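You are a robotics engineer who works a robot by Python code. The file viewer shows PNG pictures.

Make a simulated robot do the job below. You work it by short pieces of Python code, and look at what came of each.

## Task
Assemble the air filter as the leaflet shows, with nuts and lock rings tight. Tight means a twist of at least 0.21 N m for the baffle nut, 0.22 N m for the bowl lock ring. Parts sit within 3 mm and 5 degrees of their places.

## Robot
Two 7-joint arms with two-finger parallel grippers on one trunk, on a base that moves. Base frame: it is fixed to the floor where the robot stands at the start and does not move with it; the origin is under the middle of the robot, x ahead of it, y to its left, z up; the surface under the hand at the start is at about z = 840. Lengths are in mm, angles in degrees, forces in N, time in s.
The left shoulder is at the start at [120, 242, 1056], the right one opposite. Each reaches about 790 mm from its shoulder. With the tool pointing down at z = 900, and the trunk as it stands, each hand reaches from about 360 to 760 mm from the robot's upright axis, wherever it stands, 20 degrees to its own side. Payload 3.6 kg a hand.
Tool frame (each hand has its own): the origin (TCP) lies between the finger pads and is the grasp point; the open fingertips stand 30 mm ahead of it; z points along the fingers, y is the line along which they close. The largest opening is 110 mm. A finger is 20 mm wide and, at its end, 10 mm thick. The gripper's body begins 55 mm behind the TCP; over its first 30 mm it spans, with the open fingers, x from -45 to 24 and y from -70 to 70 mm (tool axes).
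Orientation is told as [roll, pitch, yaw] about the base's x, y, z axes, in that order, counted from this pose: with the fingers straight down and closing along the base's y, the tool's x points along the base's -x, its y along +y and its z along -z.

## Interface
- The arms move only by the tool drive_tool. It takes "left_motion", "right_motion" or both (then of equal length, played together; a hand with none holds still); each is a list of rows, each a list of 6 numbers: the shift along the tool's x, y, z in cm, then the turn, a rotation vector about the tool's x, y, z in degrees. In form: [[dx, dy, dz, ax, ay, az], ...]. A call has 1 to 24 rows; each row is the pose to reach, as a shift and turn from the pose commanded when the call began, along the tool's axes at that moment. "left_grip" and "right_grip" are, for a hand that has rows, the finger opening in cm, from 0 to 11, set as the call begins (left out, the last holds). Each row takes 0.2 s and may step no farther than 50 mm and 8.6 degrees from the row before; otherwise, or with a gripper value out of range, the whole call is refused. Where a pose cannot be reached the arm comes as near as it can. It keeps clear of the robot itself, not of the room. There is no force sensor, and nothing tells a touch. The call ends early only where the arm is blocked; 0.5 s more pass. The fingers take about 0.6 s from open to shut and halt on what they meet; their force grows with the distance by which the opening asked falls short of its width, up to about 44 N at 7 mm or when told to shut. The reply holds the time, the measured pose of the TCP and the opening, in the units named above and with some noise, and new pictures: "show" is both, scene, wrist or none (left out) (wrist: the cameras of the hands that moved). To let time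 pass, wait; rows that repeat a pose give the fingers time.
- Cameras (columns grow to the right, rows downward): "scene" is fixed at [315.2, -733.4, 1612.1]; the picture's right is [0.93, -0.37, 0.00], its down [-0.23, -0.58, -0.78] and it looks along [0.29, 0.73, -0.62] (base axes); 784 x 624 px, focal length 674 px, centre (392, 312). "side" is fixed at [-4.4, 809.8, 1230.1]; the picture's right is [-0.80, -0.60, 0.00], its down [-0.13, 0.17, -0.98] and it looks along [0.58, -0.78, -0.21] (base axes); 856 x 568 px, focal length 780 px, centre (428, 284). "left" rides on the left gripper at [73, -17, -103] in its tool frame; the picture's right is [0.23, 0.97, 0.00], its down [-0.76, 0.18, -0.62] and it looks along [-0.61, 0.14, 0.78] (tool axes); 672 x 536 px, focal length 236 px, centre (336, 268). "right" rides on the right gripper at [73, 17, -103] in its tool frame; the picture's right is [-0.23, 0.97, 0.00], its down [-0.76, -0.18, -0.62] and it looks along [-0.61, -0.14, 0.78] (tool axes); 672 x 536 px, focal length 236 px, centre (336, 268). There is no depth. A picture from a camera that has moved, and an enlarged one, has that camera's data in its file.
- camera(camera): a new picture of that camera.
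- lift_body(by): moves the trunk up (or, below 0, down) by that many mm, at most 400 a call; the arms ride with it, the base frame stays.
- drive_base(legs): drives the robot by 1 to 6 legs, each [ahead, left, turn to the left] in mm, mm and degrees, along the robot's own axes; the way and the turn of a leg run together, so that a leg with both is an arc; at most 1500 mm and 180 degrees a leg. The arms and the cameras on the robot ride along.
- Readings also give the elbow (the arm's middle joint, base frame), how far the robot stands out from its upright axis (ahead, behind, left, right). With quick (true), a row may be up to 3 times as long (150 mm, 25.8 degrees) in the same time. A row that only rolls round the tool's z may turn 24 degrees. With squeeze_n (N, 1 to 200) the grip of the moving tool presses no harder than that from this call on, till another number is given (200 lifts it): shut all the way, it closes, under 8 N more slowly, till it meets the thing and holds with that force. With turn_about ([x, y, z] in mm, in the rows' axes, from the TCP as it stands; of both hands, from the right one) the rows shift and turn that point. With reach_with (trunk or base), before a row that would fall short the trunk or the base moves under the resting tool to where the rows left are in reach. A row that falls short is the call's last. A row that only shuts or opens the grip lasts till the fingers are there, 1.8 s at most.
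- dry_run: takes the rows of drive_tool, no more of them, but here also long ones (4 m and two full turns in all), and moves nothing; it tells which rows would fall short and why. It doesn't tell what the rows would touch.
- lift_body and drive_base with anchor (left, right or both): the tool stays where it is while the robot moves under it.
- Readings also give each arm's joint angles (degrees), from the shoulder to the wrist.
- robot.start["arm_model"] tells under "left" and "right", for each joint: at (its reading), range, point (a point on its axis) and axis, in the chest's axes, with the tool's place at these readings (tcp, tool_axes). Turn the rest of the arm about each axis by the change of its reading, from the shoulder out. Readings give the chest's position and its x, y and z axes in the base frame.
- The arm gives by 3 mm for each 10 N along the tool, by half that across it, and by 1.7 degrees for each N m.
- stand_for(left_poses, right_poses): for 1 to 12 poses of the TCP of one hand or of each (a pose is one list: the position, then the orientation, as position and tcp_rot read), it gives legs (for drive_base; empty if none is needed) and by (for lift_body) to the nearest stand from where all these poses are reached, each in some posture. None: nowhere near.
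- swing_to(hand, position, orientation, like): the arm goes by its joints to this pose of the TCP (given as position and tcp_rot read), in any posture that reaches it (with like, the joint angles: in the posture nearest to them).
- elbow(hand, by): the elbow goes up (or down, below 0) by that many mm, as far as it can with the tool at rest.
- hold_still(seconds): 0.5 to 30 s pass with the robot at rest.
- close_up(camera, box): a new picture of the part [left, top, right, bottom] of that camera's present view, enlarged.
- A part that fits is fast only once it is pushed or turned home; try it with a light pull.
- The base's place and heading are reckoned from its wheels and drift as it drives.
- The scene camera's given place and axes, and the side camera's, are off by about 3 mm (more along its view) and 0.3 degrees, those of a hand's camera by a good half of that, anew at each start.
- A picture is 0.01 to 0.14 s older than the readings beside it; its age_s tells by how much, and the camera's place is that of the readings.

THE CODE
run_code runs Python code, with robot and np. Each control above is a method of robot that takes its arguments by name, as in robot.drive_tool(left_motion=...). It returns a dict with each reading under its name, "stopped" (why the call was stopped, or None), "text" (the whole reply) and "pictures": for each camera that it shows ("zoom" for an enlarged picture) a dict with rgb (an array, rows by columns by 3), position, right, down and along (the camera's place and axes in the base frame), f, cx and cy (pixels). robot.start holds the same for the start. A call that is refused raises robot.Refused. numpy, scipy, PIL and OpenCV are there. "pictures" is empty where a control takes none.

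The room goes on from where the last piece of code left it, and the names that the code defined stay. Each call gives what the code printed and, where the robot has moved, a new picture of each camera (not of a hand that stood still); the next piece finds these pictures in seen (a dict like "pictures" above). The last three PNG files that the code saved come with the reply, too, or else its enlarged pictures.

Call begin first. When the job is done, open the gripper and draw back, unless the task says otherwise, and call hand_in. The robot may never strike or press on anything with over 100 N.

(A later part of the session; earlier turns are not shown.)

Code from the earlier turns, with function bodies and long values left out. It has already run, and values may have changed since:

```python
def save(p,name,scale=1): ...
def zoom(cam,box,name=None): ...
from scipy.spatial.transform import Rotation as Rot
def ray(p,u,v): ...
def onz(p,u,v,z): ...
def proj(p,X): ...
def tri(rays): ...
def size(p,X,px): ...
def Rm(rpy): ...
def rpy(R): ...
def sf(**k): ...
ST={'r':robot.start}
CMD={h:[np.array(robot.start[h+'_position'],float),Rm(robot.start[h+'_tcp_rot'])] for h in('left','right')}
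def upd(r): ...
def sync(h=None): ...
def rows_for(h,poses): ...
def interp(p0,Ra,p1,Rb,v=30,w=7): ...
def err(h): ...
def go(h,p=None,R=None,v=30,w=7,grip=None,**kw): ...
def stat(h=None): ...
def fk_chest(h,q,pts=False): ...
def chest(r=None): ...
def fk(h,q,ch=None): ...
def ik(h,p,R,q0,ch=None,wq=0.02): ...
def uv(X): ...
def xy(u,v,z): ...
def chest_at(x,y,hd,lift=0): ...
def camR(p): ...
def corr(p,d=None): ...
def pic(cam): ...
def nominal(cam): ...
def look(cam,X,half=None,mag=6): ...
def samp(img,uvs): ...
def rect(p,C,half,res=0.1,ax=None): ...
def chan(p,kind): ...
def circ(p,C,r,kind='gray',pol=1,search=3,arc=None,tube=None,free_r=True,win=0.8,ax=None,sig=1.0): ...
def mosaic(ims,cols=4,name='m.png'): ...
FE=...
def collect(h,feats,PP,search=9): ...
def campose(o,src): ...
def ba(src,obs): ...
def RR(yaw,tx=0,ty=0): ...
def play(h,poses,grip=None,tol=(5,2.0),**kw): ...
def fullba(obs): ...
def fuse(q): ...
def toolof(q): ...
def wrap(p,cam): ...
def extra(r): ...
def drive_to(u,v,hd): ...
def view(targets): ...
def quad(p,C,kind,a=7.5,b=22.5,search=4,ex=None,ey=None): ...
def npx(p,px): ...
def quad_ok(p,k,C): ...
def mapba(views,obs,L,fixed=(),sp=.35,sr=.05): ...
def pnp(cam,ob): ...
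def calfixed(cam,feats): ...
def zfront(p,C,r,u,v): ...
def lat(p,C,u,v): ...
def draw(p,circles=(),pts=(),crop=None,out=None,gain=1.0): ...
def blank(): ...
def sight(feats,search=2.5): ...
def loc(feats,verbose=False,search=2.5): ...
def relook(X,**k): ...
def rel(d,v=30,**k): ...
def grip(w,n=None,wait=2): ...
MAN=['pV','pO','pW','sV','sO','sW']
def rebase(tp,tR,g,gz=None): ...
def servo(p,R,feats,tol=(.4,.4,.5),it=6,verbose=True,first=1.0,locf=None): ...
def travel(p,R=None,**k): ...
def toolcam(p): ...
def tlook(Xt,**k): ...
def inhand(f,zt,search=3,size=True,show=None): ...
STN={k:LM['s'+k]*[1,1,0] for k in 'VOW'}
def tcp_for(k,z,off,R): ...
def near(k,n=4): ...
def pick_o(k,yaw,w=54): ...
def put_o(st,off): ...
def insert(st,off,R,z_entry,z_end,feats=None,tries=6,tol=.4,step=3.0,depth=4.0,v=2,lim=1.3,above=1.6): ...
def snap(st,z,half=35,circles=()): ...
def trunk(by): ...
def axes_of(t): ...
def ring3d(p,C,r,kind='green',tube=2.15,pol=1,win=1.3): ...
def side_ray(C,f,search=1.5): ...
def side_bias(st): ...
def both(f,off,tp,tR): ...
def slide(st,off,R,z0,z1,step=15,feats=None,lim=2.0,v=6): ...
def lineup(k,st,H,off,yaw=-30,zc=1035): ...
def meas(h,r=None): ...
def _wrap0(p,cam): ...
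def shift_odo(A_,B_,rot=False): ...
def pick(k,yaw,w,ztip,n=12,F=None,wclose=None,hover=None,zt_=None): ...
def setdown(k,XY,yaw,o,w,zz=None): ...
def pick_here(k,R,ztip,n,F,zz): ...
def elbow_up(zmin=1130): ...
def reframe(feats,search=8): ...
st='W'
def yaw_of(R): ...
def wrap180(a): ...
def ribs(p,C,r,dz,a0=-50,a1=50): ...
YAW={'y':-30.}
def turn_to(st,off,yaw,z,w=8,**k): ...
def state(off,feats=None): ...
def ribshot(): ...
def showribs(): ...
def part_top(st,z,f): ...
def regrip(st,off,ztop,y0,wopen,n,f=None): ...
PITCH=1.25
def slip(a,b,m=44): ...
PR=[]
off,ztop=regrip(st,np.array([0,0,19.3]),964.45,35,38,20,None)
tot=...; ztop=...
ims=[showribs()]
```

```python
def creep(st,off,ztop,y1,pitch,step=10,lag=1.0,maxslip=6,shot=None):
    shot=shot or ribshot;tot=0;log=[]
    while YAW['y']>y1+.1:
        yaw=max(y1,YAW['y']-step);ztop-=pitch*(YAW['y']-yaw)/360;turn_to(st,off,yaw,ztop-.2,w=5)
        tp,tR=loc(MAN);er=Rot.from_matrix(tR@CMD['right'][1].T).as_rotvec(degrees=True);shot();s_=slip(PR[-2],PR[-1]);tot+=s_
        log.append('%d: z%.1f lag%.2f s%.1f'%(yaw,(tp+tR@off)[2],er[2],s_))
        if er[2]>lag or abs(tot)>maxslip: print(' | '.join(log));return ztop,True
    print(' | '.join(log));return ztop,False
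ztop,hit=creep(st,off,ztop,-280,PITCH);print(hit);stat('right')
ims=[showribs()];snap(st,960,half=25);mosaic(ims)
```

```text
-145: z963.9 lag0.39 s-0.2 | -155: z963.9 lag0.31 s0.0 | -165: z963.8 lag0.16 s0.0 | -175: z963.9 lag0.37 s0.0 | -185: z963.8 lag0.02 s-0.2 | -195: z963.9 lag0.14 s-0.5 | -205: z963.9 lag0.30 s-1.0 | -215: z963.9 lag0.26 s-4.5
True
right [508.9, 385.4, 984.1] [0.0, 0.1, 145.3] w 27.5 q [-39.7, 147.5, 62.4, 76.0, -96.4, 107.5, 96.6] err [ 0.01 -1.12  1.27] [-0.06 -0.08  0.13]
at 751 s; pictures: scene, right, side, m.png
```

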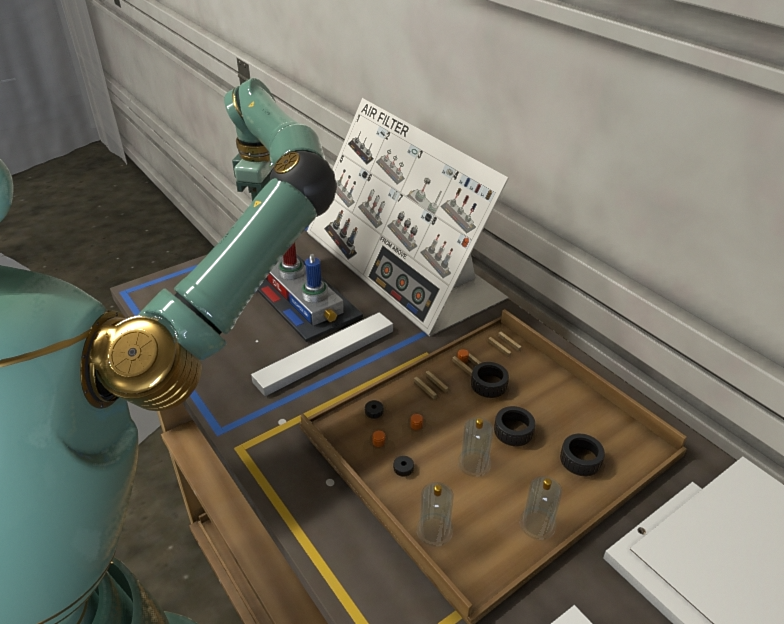

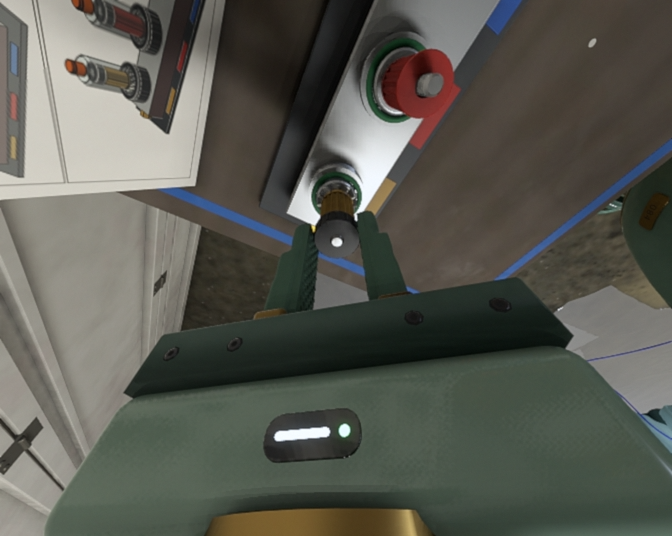

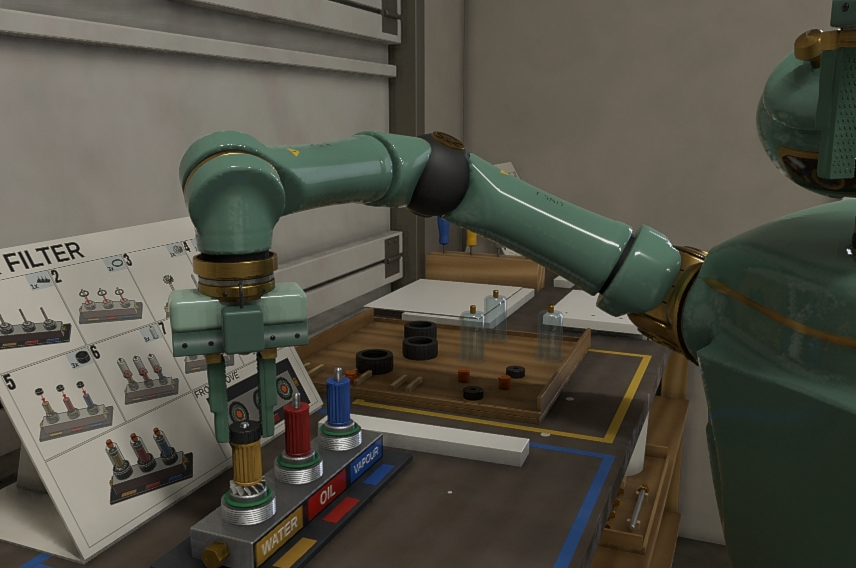

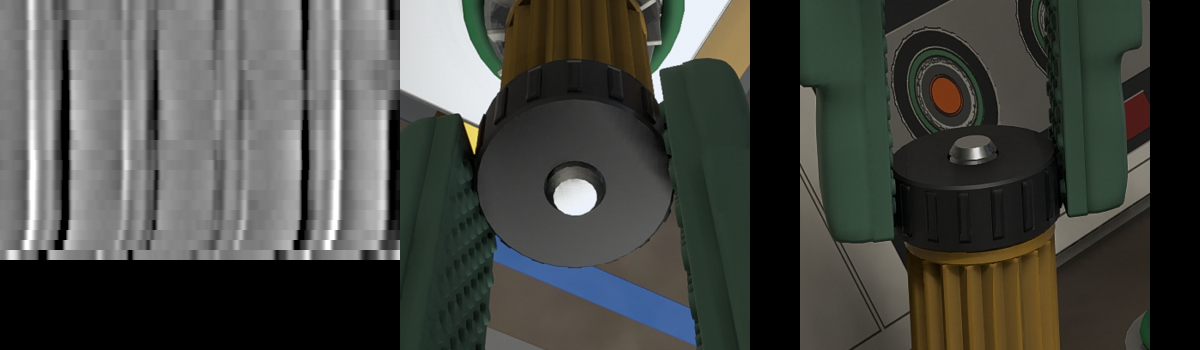

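```python
PR=[]
off,ztop=regrip(st,np.array([0,0,19.3]),963.9,30,38,35,None);state(off);ribshot()
for i in range(12):
    turn_to(st,off,YAW['y']-5,ztop-.2,w=5);e0=err('right')[1][2]
    tp,tR=loc(MAN);er=Rot.from_matrix(tR@CMD['right'][1].T).as_rotvec(degrees=True);ribshot();s_=slip(PR[-2],PR[-1])
    print(YAW['y'],'lag at once %.2f then %.2f vis %.2f'%(e0,err('right')[1][2],er[2]),'slip',s_,'w',ST['r']['right_gripper_width'],'z %.2f'%(tp+tR@off)[2])
    if er[2]>1.2 or (i>2 and sum(slip(PR[-j-2],PR[-j-1]) for j in range(3))<-12): break
ims=[showribs()];snap(st,960,half=25);mosaic(ims)
```

```text
servo 3 [-0.24  0.3   0.33] [-0.01 -0.08  0.05] n 15
yaw 30 top 963.90 e [-0.02  0.23  0.31] er [-0.11  0.01 -0.08] n 15 w 26.5 q7 -148.0
25 lag at once 0.43 then -0.07 vis 0.12 slip -2.5 w 26.1 z 963.91
20 lag at once 0.13 then -0.17 vis -0.09 slip -0.25 w 26.1 z 963.92
15 lag at once 0.43 then 0.23 vis 0.27 slip -0.25 w 26.1 z 963.89
10 lag at once 0.43 then 0.13 vis 0.20 slip 0.0 w 26.6 z 963.87
5 lag at once 0.33 then 0.03 vis 0.09 slip -0.5 w 26.6 z 963.84
0 lag at once 0.43 then 0.03 vis 0.10 slip -0.5 w 26.6 z 963.79
-5 lag at once 0.63 then 0.13 vis 0.18 slip -0.25 w 26.6 z 963.76
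-10 lag at once 0.43 then 0.33 vis 0.30 slip 0.0 w 26.6 z 963.73
-15 lag at once 0.43 then 0.03 vis 0.14 slip -0.5 w 26.6 z 963.71
-20 lag at once 0.73 then 0.13 vis 0.23 slip -0.25 w 26.6 z 963.64
-25 lag at once 0.73 then 0.33 vis 0.39 slip -0.25 w 26.6 z 963.73
-30 lag at once 0.63 then 0.33 vis 0.35 slip 0.0 w 26.6 z 963.66
at 776 s; pictures: scene, right, side, m.png
```

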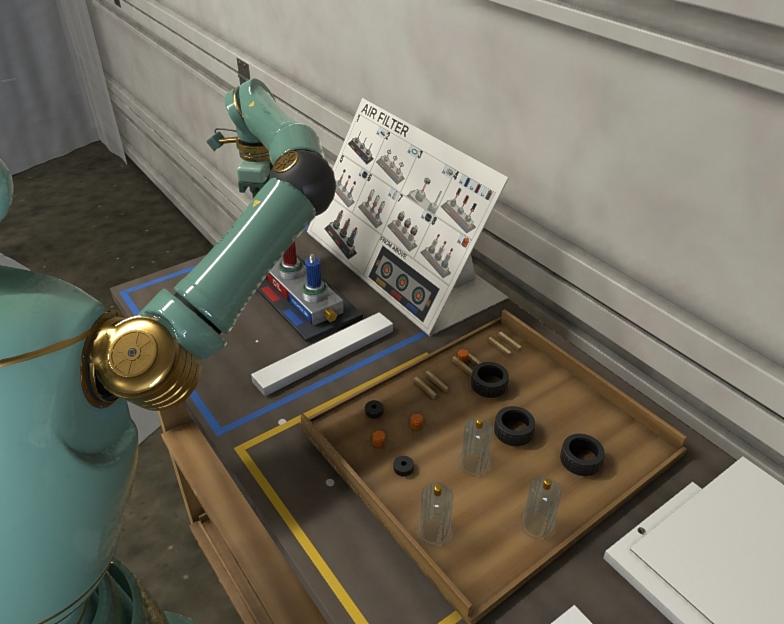

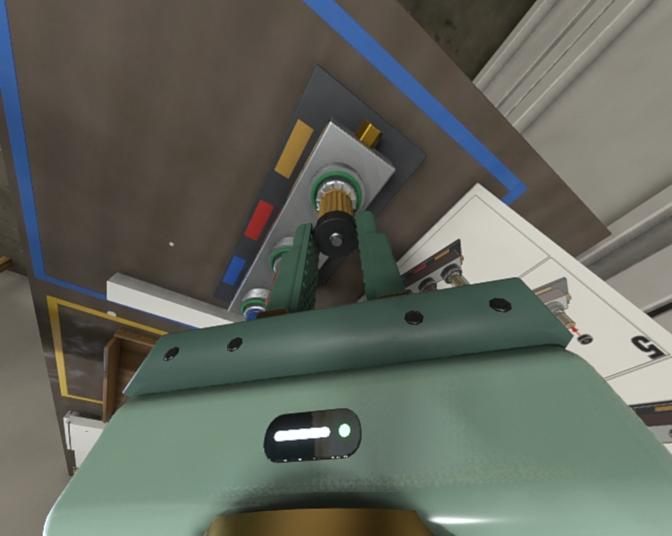

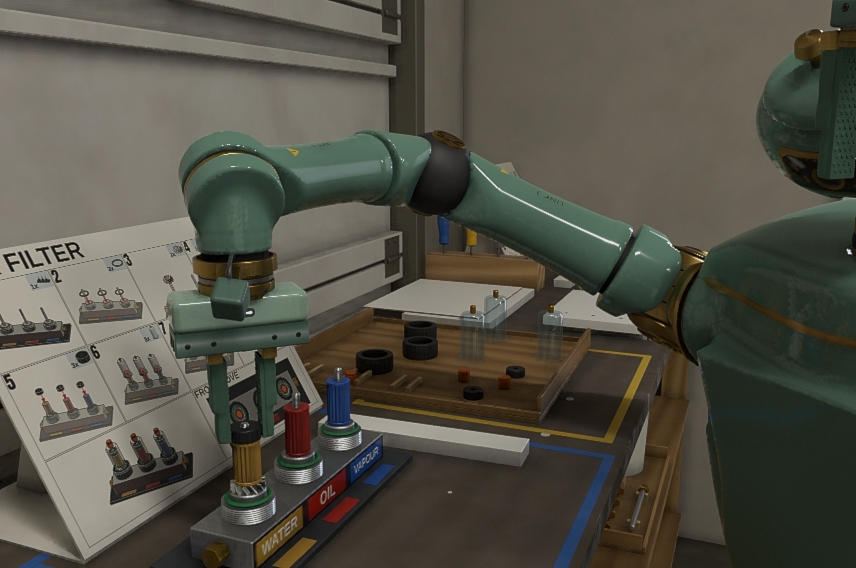

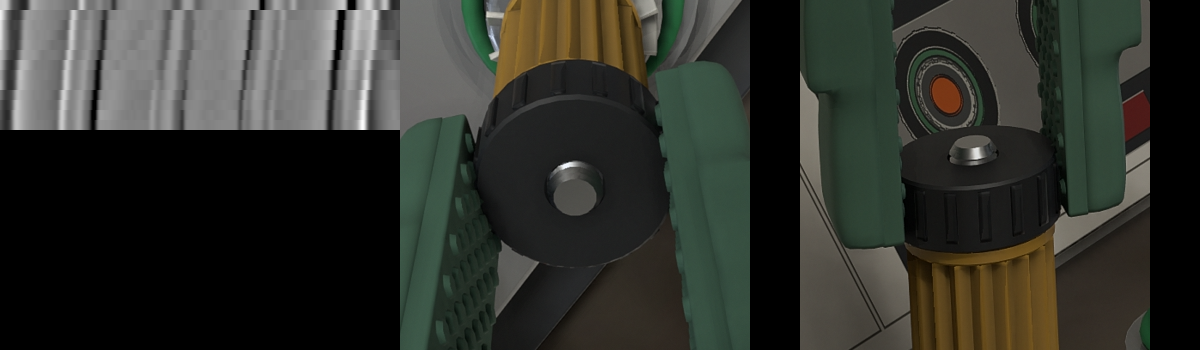

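```python
def tighten(st,off,ztop,n=16,step=5,lagmax=.85,shot=None,m=44):
    shot=shot or ribshot;L=[];S=[]
    for i in range(n):
        turn_to(st,off,YAW['y']-step,ztop-.2,w=5);e0=err('right')[1][2]
        tp,tR=loc(MAN);er=Rot.from_matrix(tR@CMD['right'][1].T).as_rotvec(degrees=True);shot();s_=slip(PR[-2],PR[-1],m);L.append(er[2]);S.append(s_)
        print('%d lag %.2f/%.2f slip %.2f z %.2f'%(YAW['y'],e0,er[2],s_,(tp+tR@off)[2]),end=' | ')
        if (len(L)>1 and np.mean(L[-2:])>lagmax) or (i>1 and np.mean(S[-3:])<-.7*step): print();return True
    print();return False
print(tighten(st,off,ztop-.2))
ims=[showribs()];snap(st,935,half=45);mosaic(ims)
```

```text
-35 lag 0.73/0.29 slip -0.50 z 963.64 | -40 lag 0.63/0.13 slip -0.25 z 963.69 | -45 lag 0.83/0.47 slip -0.25 z 963.69 | -50 lag 1.03/0.42 slip -0.50 z 963.79 | -55 lag 0.63/0.11 slip -0.25 z 963.59 | -60 lag 0.83/0.20 slip -0.25 z 963.82 | -65 lag 0.93/0.37 slip -0.50 z 963.42 | -70 lag 0.93/0.26 slip -1.25 z 963.58 | -75 lag 0.83/0.36 slip -4.00 z 963.46 | -80 lag 0.83/0.46 slip -3.25 z 963.50 | -85 lag 0.83/0.43 slip -5.00 z 963.37 | 
True
at 788 s; pictures: scene, right, side, m.png
```

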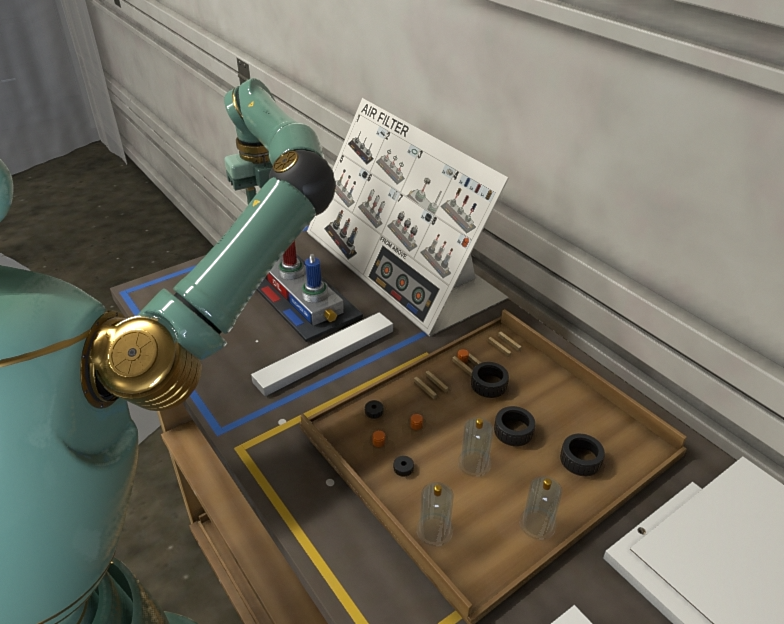

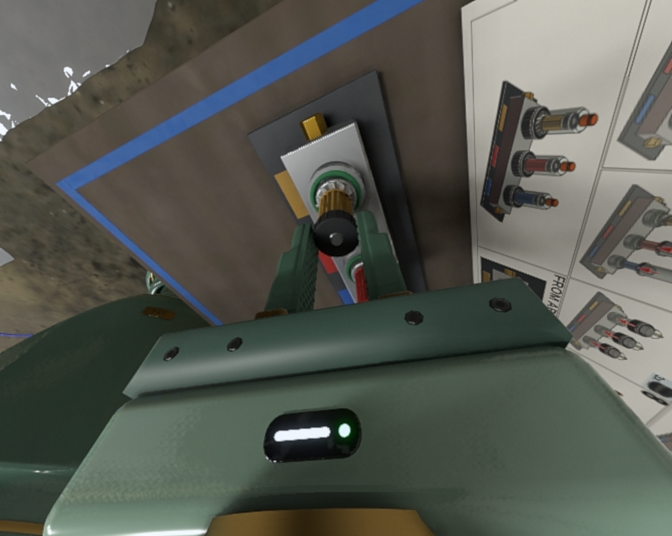

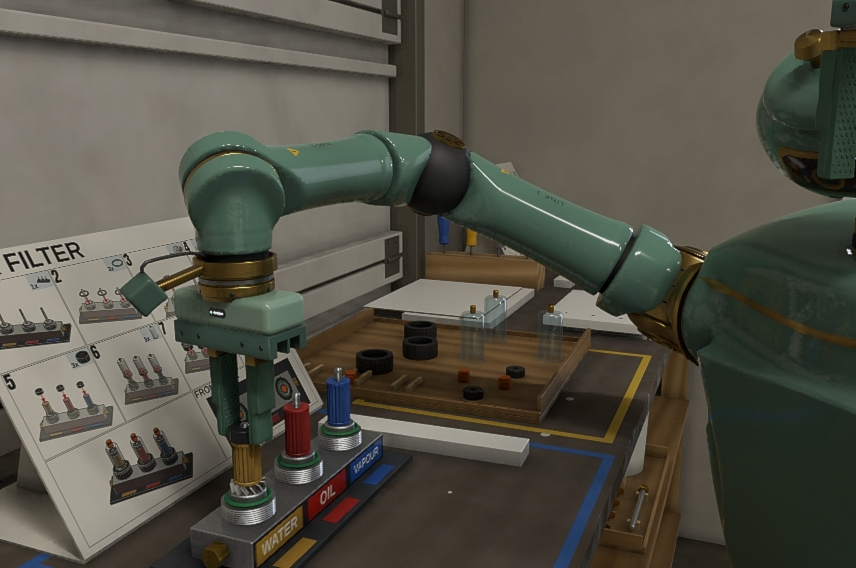

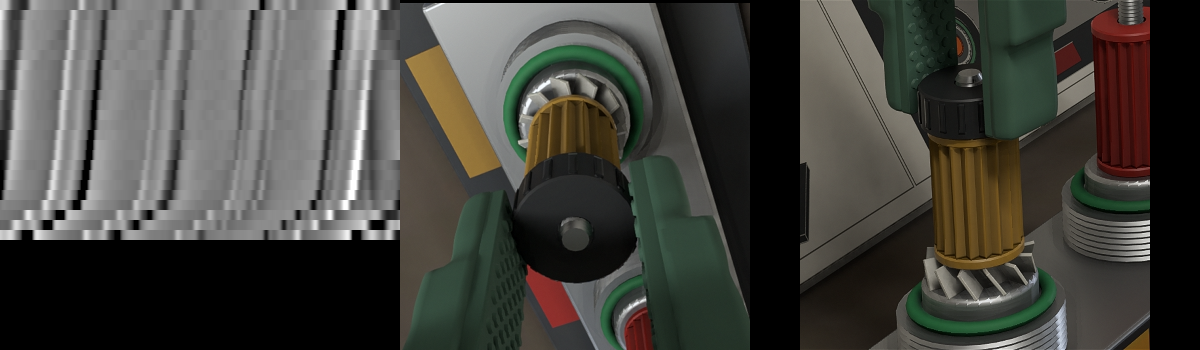

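```python
grip(40,wait=3);b=[]
for i in range(5): turn_to(st,off,YAW['y']-5,963.6,w=5);b.append(round(float(err('right')[1][2]),2))
print('no-load lag',b)
turn_to(st,off,-30,963.6,w=20);C=STN[st]+[0,0,963.6]
def nut_h(st):
    C=STN[st]+[0,0,963.6];p=look('side',C);o=circ(p,C,13.6,kind='log',pol=0,search=1.2,win=.5,free_r=True);o_,d=ray(p,*o['px']);t=((C-o_)[:2]@d[:2])/(d[:2]@d[:2]);return (o_+t*d)-C+[0,0,963.6],o['r'],o['n']
print(nut_h(st))
rel([0,0,15],v=8);travel([*CMD['right'][0][:2],1020])
_play0=play
def play(h,poses,grip=None,**kw):
    r=_play0(h,poses,grip,**kw)
    if r[h+'_elbow'][2]<1030: print('LOW ELBOW',r[h+'_elbow'])
    return r
travel([570,0,1020],RR(-45));trunk(45);stat()
ims=[];o=pick('nut2',-45,41,849.5,n=20);off=inhand(FE['nut2'],o[2],size=False,show=ims);stat('right');print(ST['r']['right_elbow'])
st='O';H=12
R,o2=lineup('nut2',st,H,off,zc=1020);mosaic(ims);stat('right')
```

```text
no-load lag [-0.17, -0.17, -0.27, 0.03, 0.03]
(array([  0.07,   0.09, 963.49]), np.float64(13.602675884122695), 0.7444444444444445)
[]
left [24.4, 316.7, 1270.2] [-0.1, 0.2, 60.0] w 109.9 q [166.2, 33.7, -89.4, 96.6, -93.6, 150.9, -165.6] err [0. 0. 0.] [0. 0. 0.]
right [564.5, 1.0, 1064.4] [0.0, 0.0, -44.9] w 40.2 q [49.7, 129.4, -25.6, 118.2, -89.0, 106.7, -102.1] err [0. 0. 0.] [0. 0. 0.]
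base [-8.9, -30.4, 59.5] chest [39.3, 49.4, 1082.8] [0.4871, 0.835, -0.256] trunk [-196.0, 567.0] out [376.0, 314.0, 453.0, 562.0]
 servo 1 [-0.65 -0.04 -0.9 ] [-0.07  0.    0.1 ] n 3
 servo 3 [-0.51  0.53 -0.02] [-0.1   0.11  0.04] n 2
w 27.2 part in tool [ 0.95 -0.36 19.11]
 inhand [ 1.05  0.08 19.11] r 4.32 n 0.80 by size [ 1.41  0.16 18.5 ]
right [559.7, -57.1, 1011.5] [0.0, 0.2, -44.6] w 27.2 q [62.4, 134.5, -46.4, 125.7, -91.0, 98.0, -105.3] err [0.42 0.03 0.6 ] [0.03 0.08 0.1 ]
[392.9, -293.1, 1230.6]
 servo 6 [-0.78  0.2  -0.47] [-0.09  0.29 -0.18] n 13
 servo 3 [ 0.32  0.24 -0.48] [-0.07 -0.02  0.01] n 13
 both [ 0.49 -0.   19.73] [0.01 0.01] n 0.4888888888888889 0.9888888888888889
right [530.0, 302.1, 999.9] [0.0, 0.0, -29.9] w 27.2 q [-30.6, 139.5, 43.0, 90.5, -84.7, 92.6, -85.5] err [-0.6  -1.52 -0.5 ] [-0.04 -0.01 -0.06]
at 830 s; pictures: scene, right, left, side, m.png
```

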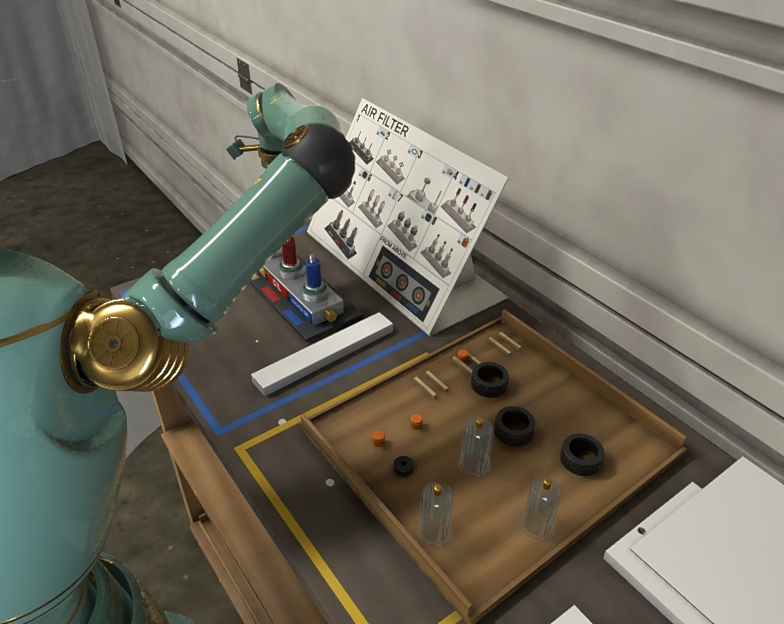

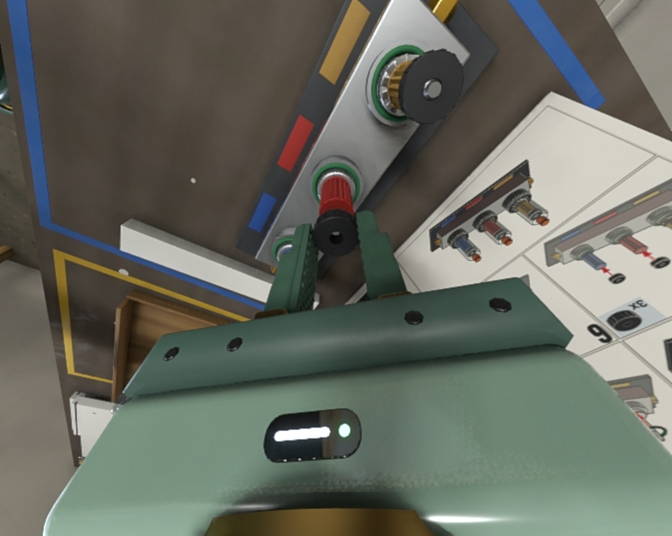

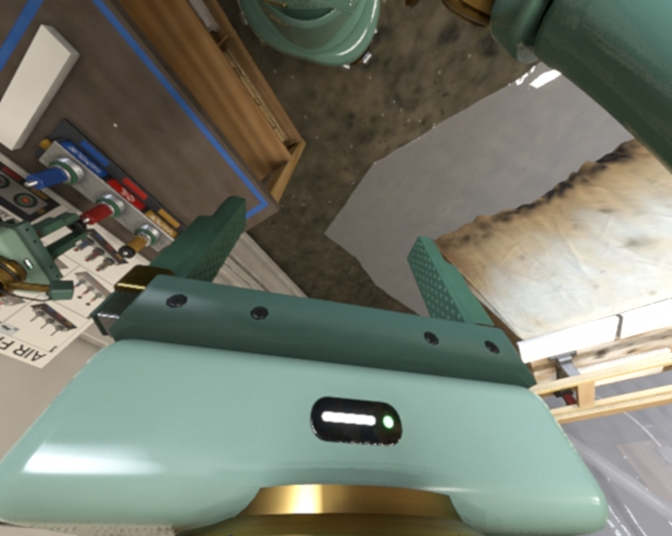

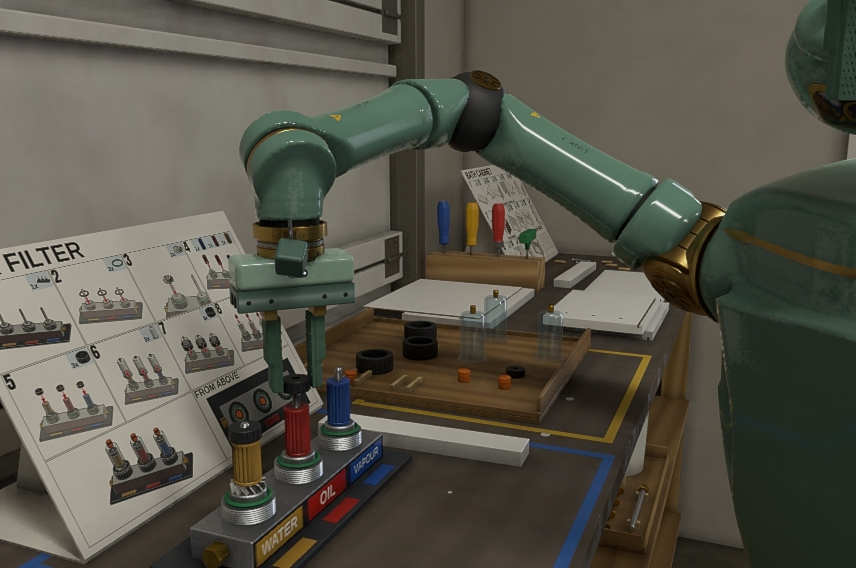

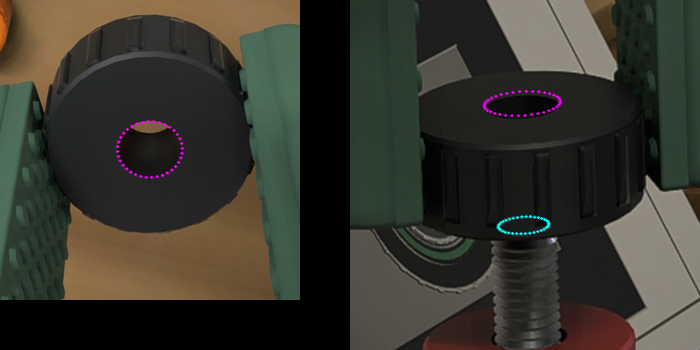

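```python
def nut_top(st,z):
    C=STN[st]+[0,0,z];p=look('side',C);o=circ(p,C,13.6,kind='log',pol=0,search=1.2,win=.5,free_r=True);o_,d=ray(p,*o['px']);t=((C-o_)[:2]@d[:2])/(d[:2]@d[:2]);P=o_+t*d
    return P[2],float(np.linalg.norm((P-C)[:2])),o['n']
def regrip(st,off,ztop,y0,wopen,n,f=None):
    turn_to(st,off,YAW['y'],ztop);grip(wopen,wait=3)
    turn_to(st,off,-30,ztop,w=20)
    if f is not None:
        h=f(st,ztop);print(' side: top %.2f lat %.2f n %.2f'%h,'expected %.2f'%ztop)
        if h[2]>.5 and h[1]<1 and abs(h[0]-ztop)<1.5: ztop=h[0]
    turn_to(st,off,y0,ztop,w=20)
    servo(tcp_for(st,ztop,off,RR(y0)),RR(y0),MAN,tol=(.5,.5,.6),first=.6,it=4,verbose=False)
    grip(0,n,wait=5);tp,tR=loc(MAN);o=off.copy();o[2]=tp[2]-ztop;return o,ztop
def do_nut(st,off0):
    global off,PR
    off=off0;R=RR(-30);YAW['y']=-30.
    y0=-30+ST['r']['right_joint angles'][6]+152;y1=y0-305
    ok=insert(st,off,R,978,970,depth=8);assert ok
    for z in np.arange(968.5,965,-1.2):
        go('right',tcp_for(st,z,off,R),R,v=2);tp,tR=loc(MAN);e=tp-CMD['right'][0];top=(tp+tR@off)[2];print(z,e,'nut top %.2f'%top)
        if e[2]>1.4: break
    assert 967.8<top<969.3
    ztop=top-PITCH*(-30-y1)/360;turn_to(st,off,y1,ztop-1.5,w=10);state(off)
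    for k in range(3):
        off,ztop=regrip(st,np.array([0,0,19.3]),ztop,y0,38,20,nut_top)
        ztop-=PITCH*305/360;turn_to(st,off,y1,ztop-.3,w=12);state(off)
    off,ztop=regrip(st,np.array([0,0,19.3]),ztop,y0,38,35,nut_top)
    d=float(np.clip((ztop-963.9)/PITCH*360,0,170));ztop-=PITCH*d/360
    if d>1: turn_to(st,off,y0-d,ztop-.2,w=8)
    PR=[];ribshot();hit=tighten(st,off,ztop-.2,n=int((YAW['y']-y1)/8),step=8,lagmax=.9)
    if not hit:
        off,ztop=regrip(st,np.array([0,0,19.3]),963.6,y0,38,35,nut_top);PR=[];ribshot();hit=tighten(st,off,ztop-.1,n=20,step=8,lagmax=.9)
    print('stalled',hit);grip(40,wait=3);turn_to(st,off,-30,963.6,w=20);print('final',nut_top(st,963.6))
    return hit
hit=do_nut('O',.4*off+.6*o2)
loc(MAN);ims=[showribs()];snap(st,945,half=35);mosaic(ims)
```

```text
servo 4 [ 0.34 -0.39  0.4 ] [-0.08 -0.01  0.01] n 13
  z 976.6 [ 0.06  0.44 -0.22]
  z 973.6 [-0.07 -0.49 -0.51]
  z 970.6 [ 0.21 -0.31  0.13]
  z 970.0 [ 0.03 -0.45  0.25]
968.5 [ 0.07 -0.09  0.64] nut top 969.14
967.3 [ 0.08 -0.09  1.83] nut top 969.13
yaw -268 top 968.34 e [0.04 0.03 1.53] er [0.01 0.13 0.02] n 9 w 27.1 q7 154.1
 side: top 967.92 lat 0.00 n 0.62 expected 968.31
yaw -268 top 966.82 e [ 0.03 -0.11  0.27] er [ 0.25  0.09 -0.27] n 9 w 26.4 q7 154.9
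 side: top 966.84 lat 0.02 n 0.54 expected 966.86
yaw -268 top 965.85 e [-0.01  0.03  0.37] er [ 0.19  0.03 -0.  ] n 10 w 27.6 q7 154.8
 side: top 965.79 lat 0.01 n 0.59 expected 965.78
yaw -268 top 964.80 e [0.02 0.32 0.37] er [-0.13  0.07 -0.16] n 9 w 26.4 q7 154.9
 side: top 964.73 lat 0.00 n 0.59 expected 964.73
-141 lag -0.07/-0.10 slip 0.00 z 964.19 | -149 lag 0.33/0.20 slip 0.00 z 964.17 | -157 lag -0.27/-0.31 slip 0.00 z 964.11 | -165 lag -0.07/-0.13 slip 0.00 z 964.08 | -173 lag 0.03/0.05 slip -0.25 z 964.07 | -181 lag -0.27/-0.29 slip 0.00 z 964.13 | -189 lag -0.07/-0.24 slip -0.25 z 963.78 | -197 lag 0.23/0.24 slip 0.00 z 963.97 | -205 lag 0.13/0.12 slip -0.25 z 964.01 | -213 lag 0.33/0.12 slip 0.00 z 964.02 | -221 lag 0.33/0.22 slip 0.00 z 963.91 | -229 lag 0.33/0.22 slip 0.00 z 964.10 | -237 lag 0.23/0.21 slip 0.00 z 964.16 | -245 lag 0.53/0.28 slip -0.25 z 963.96 | -253 lag 0.43/0.18 slip -1.75 z 964.17 | -261 lag 0.13/0.08 slip -7.00 z 963.95 | 
 side: top 963.80 lat 0.03 n 0.59 expected 963.60
28 lag 0.43/0.17 slip -3.50 z 963.76 | 20 lag 0.23/0.30 slip -7.00 z 963.69 | 12 lag 0.53/0.27 slip -2.50 z 963.70 | 4 lag 0.43/0.17 slip -0.50 z 963.67 | -3 lag 0.43/0.29 slip -0.25 z 963.65 | -11 lag 0.93/0.53 slip -0.50 z 963.64 | -19 lag 0.73/0.48 slip -0.75 z 963.60 | -27 lag 0.83/0.54 slip -0.75 z 963.58 | -35 lag 1.03/0.56 slip -0.50 z 963.51 | -43 lag 1.03/0.51 slip -1.00 z 963.58 | -51 lag 0.93/0.54 slip -1.75 z 963.60 | -59 lag 0.73/0.37 slip -7.00 z 963.53 | -67 lag 0.73/0.59 slip -6.50 z 963.44 | -75 lag 0.03/0.05 slip -7.25 z 963.29 | 
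stalled True
final (np.float64(963.7075368801668), 5.013074605932539e-05, 0.5666666666666667)
at 964 s; pictures: scene, right, side, m.png
```

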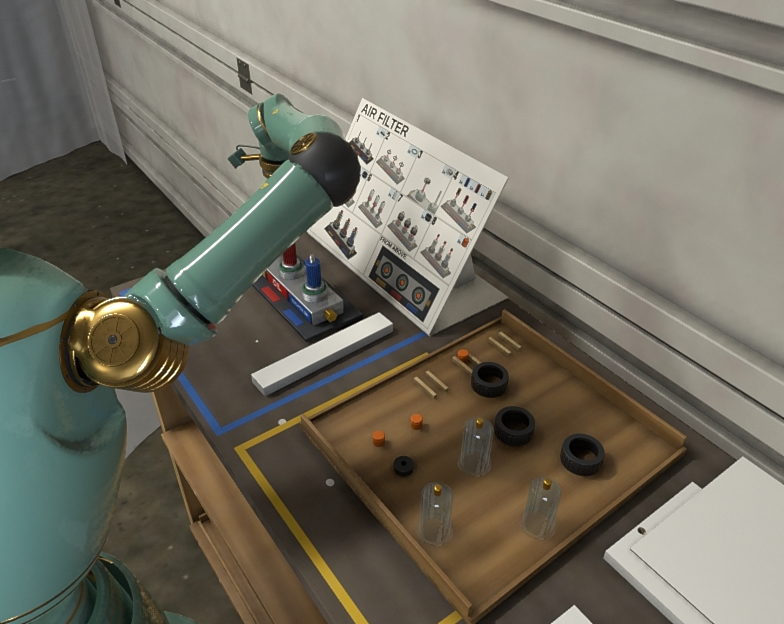

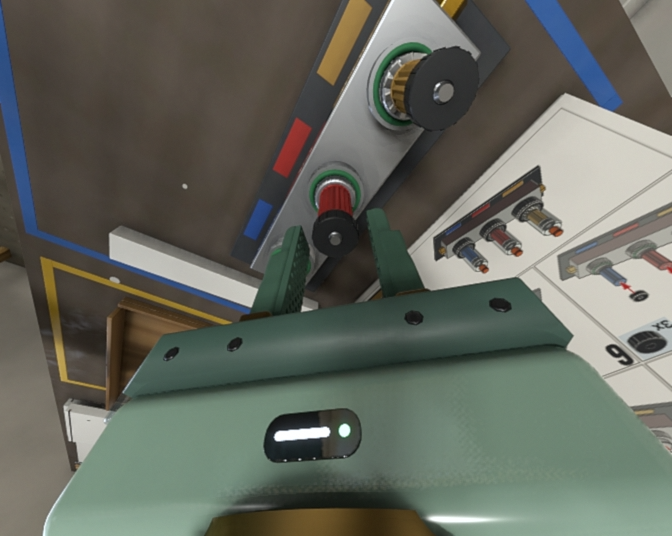

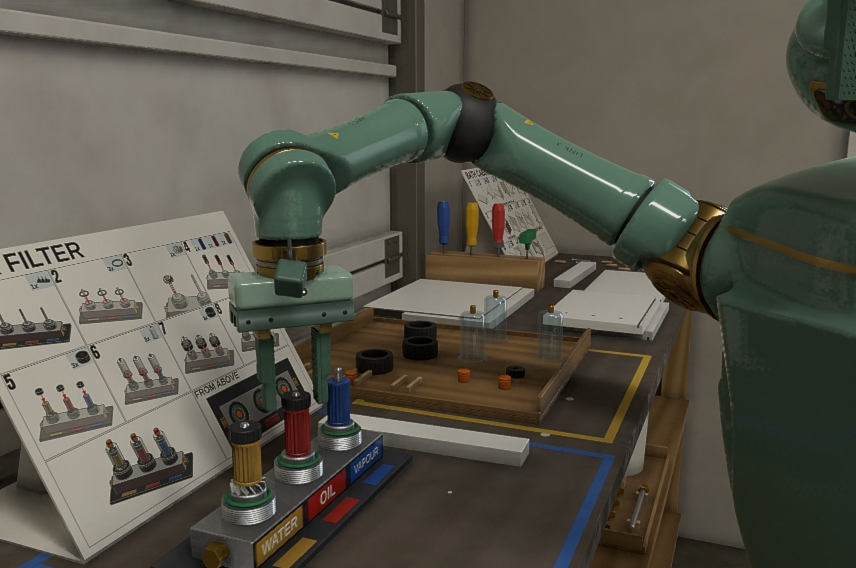

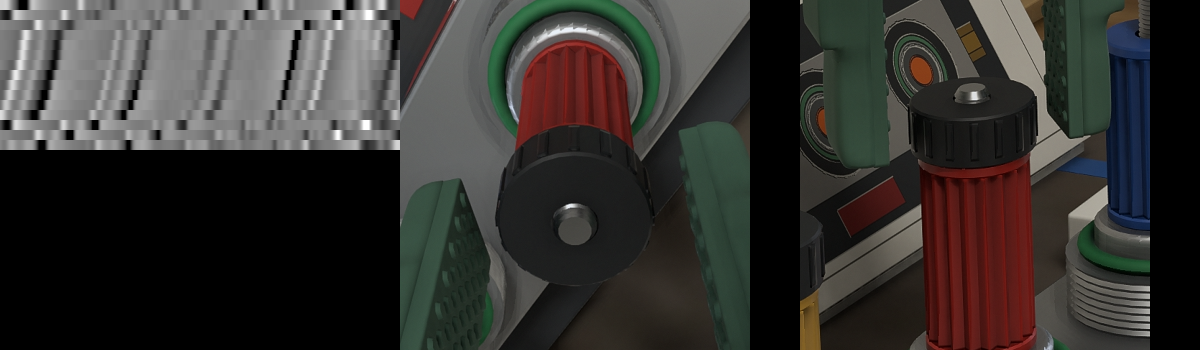

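```python
rel([0,0,15],v=8);travel([*CMD['right'][0][:2],1020]);travel([570,-20,1020],RR(-45))
ims=[];o=pick('nut3',-55,41,849.5,n=20);off=inhand(FE['nut3'],o[2],size=False,show=ims);stat('right')
st='V';H=12
R,o2=lineup('nut3',st,H,off,zc=1020);assert np.linalg.norm(o2-off)<1.5
hit=do_nut('V',.4*off+.6*o2)
loc(MAN);ims+=[showribs()];snap(st,945,half=35);mosaic(ims,3)
```

```text
LOW ELBOW [350.0, -351.2, 1011.6]
LOW ELBOW [346.5, -350.4, 1005.9]
 servo 1 [-0.32 -0.25  0.04] [ 0.12 -0.02 -0.11] n 3
LOW ELBOW [343.5, -348.3, 999.3]
LOW ELBOW [338.7, -348.3, 996.5]
 servo 1 [ 0.02  0.45 -0.24] [ 0.19  0.02 -0.09] n 3
LOW ELBOW [338.8, -345.0, 1001.2]
w 27.7 part in tool [ 0.18  0.1  19.86]
LOW ELBOW [340.0, -350.5, 1004.5]
LOW ELBOW [349.5, -350.1, 1023.0]
 inhand [-0.44 -0.12 19.86] r 4.36 n 0.81 by size [ 0.51  0.1  18.27]
right [557.2, -172.0, 1010.0] [-0.1, 0.0, -54.6] w 27.7 q [-67.6, 46.4, 113.6, 121.8, -150.2, 161.3, -147.4] err [-0.76  0.64  0.  ] [0.02 0.04 0.07]
NOTE ['right hand out of reach, approached as far as the arm can: row 1 (row 1: joint 1, 6 at its end (1 is at the shoulder); short by 9.0 mm and 0.0 degrees)']
right [555.2, -173.4, 1010.0] [-0.1, -0.1, -54.6] w 27.7 q [-67.6, 46.4, 113.7, 121.7, -150.6, 161.6, -147.9] err [ -2.76  -0.75 -10.  ] [-0.06 -0.02  0.07]
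Traceback (most recent call last):
  File "code30", line 15, in travel
    r=go('right',p,R,**k);rebase(*meas('right'),.6);return r
  File "code9", line 40, in go
    return play(h,interp(*CMD[h],p,R,v,w),grip,**kw)
  File "code64", line 12, in play
    r=_play0(h,poses,grip,**kw)
  File "code17", line 18, in play
    stat(h); sync(h); raise RuntimeError('stopped or off')
                      ^^^^^^^^^^^^^^^^^^^^^^^^^^^^^^^^^^^^
RuntimeError: stopped or off
at 983 s; pictures: scene, right, side, 3688_zoom.png, 3689_zoom.png, 3693_zoom.png
```

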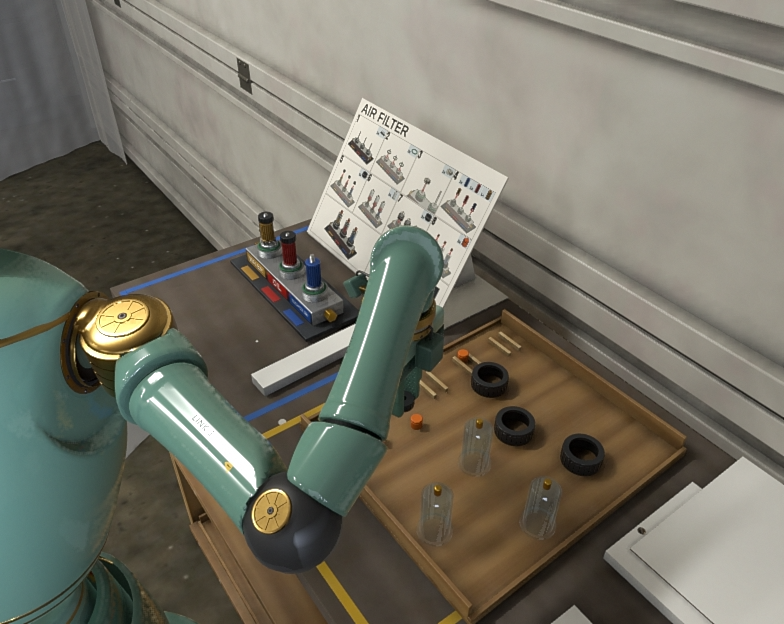

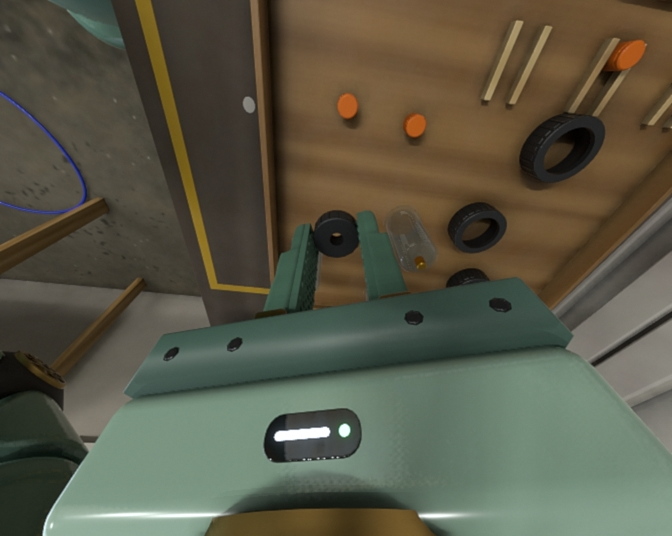

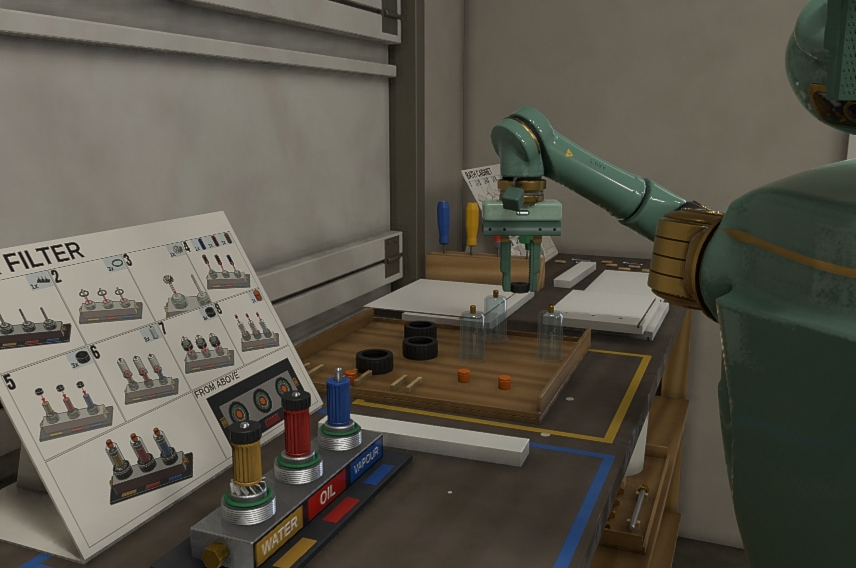

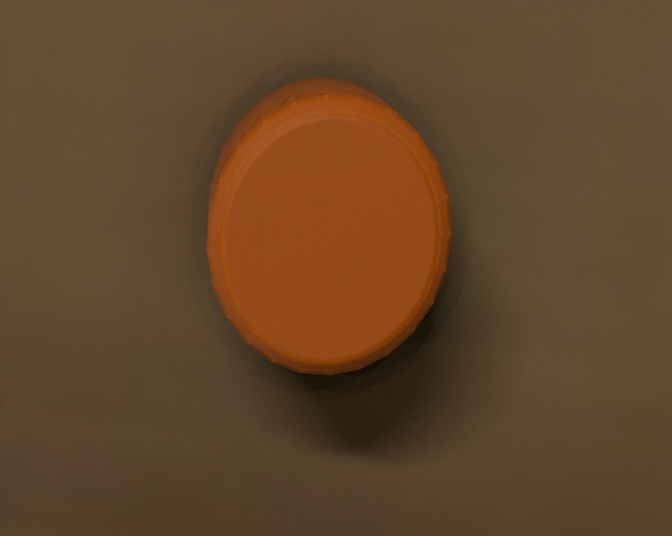

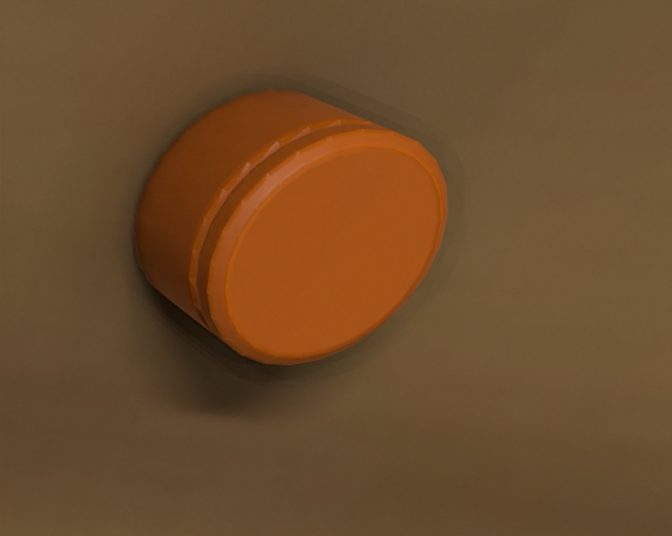

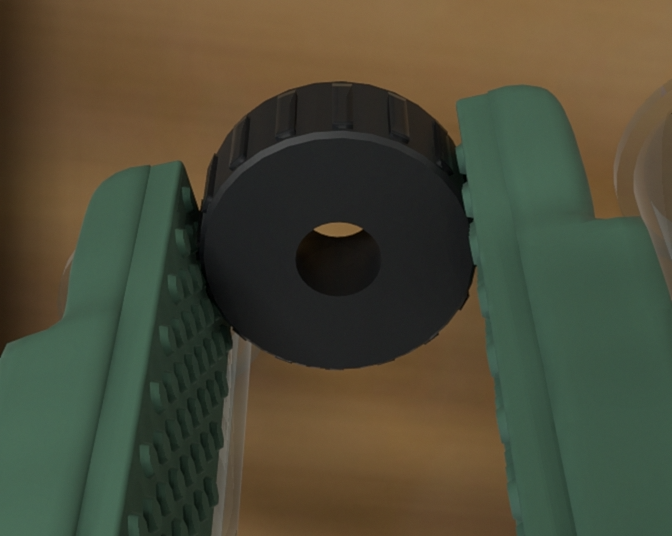

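```python
upd(robot.hold_still(seconds=.5));sync('right')
travel([590,-100,1005],RR(-50));stat('right');travel([600,-20,1008],RR(-45));stat('right');print(ST['r']['right_elbow'])
travel([570,100,1012],RR(-40));stat('right');print(ST['r']['right_elbow'])
elbow_up(1220);stat('right');blank()
```

```text
right [589.1, -100.1, 1006.1] [0.3, 0.3, -50.1] w 27.7 q [-64.8, 60.3, 107.7, 119.3, -147.1, 155.3, -135.6] err [ 0.99 -0.48  0.44] [ 0.17 -0.02 -0.11]
right [598.0, -19.6, 1008.9] [0.2, -0.2, -45.0] w 27.7 q [-61.7, 74.7, 103.0, 117.5, -145.4, 153.1, -126.1] err [ 0.64 -0.29  0.36] [-0.   -0.11 -0.07]
[495.0, -258.4, 1073.1]
right [565.7, 101.2, 1011.4] [-0.2, 0.2, -40.2] w 27.7 q [-56.6, 94.5, 93.7, 115.9, -132.8, 141.0, -102.4] err [-0.14  0.07 -0.24] [-0.01  0.11 -0.15]
[548.3, -168.8, 1100.7]
elbow 1100.7 -> 1239.6 []
right [565.8, 101.6, 1011.5] [0.1, 0.0, -39.8] w 27.1 q [19.0, 120.2, -1.7, 116.0, -90.2, 95.9, -87.6] err [-0.01  0.19 -0.06] [ 0.04 -0.09  0.1 ]
at 989 s; pictures: scene, right, side, m.png
```

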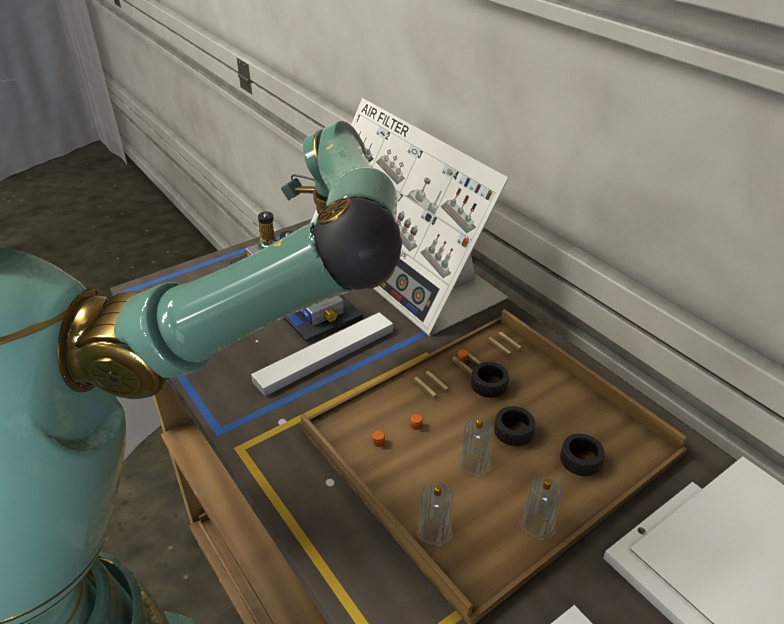

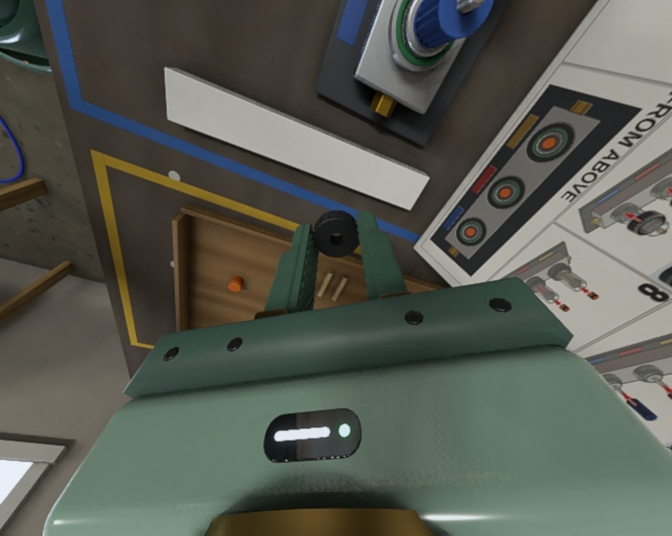

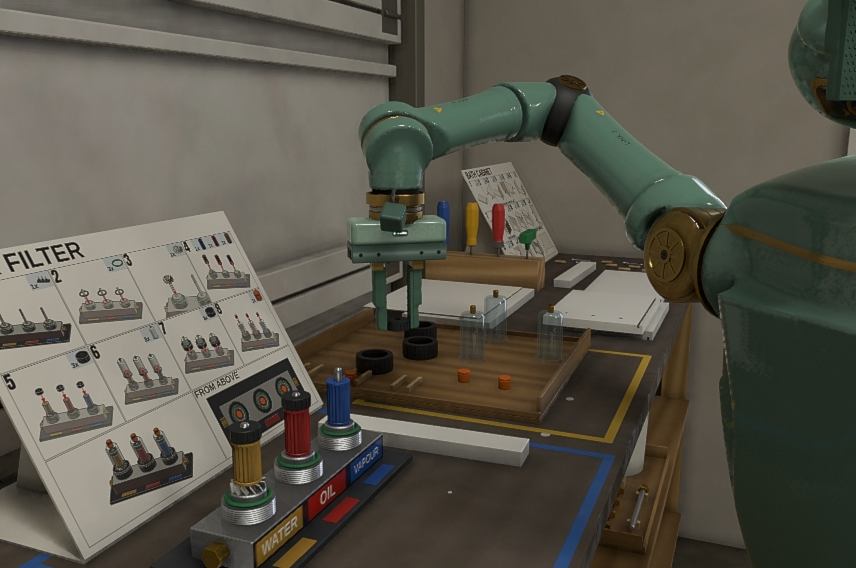

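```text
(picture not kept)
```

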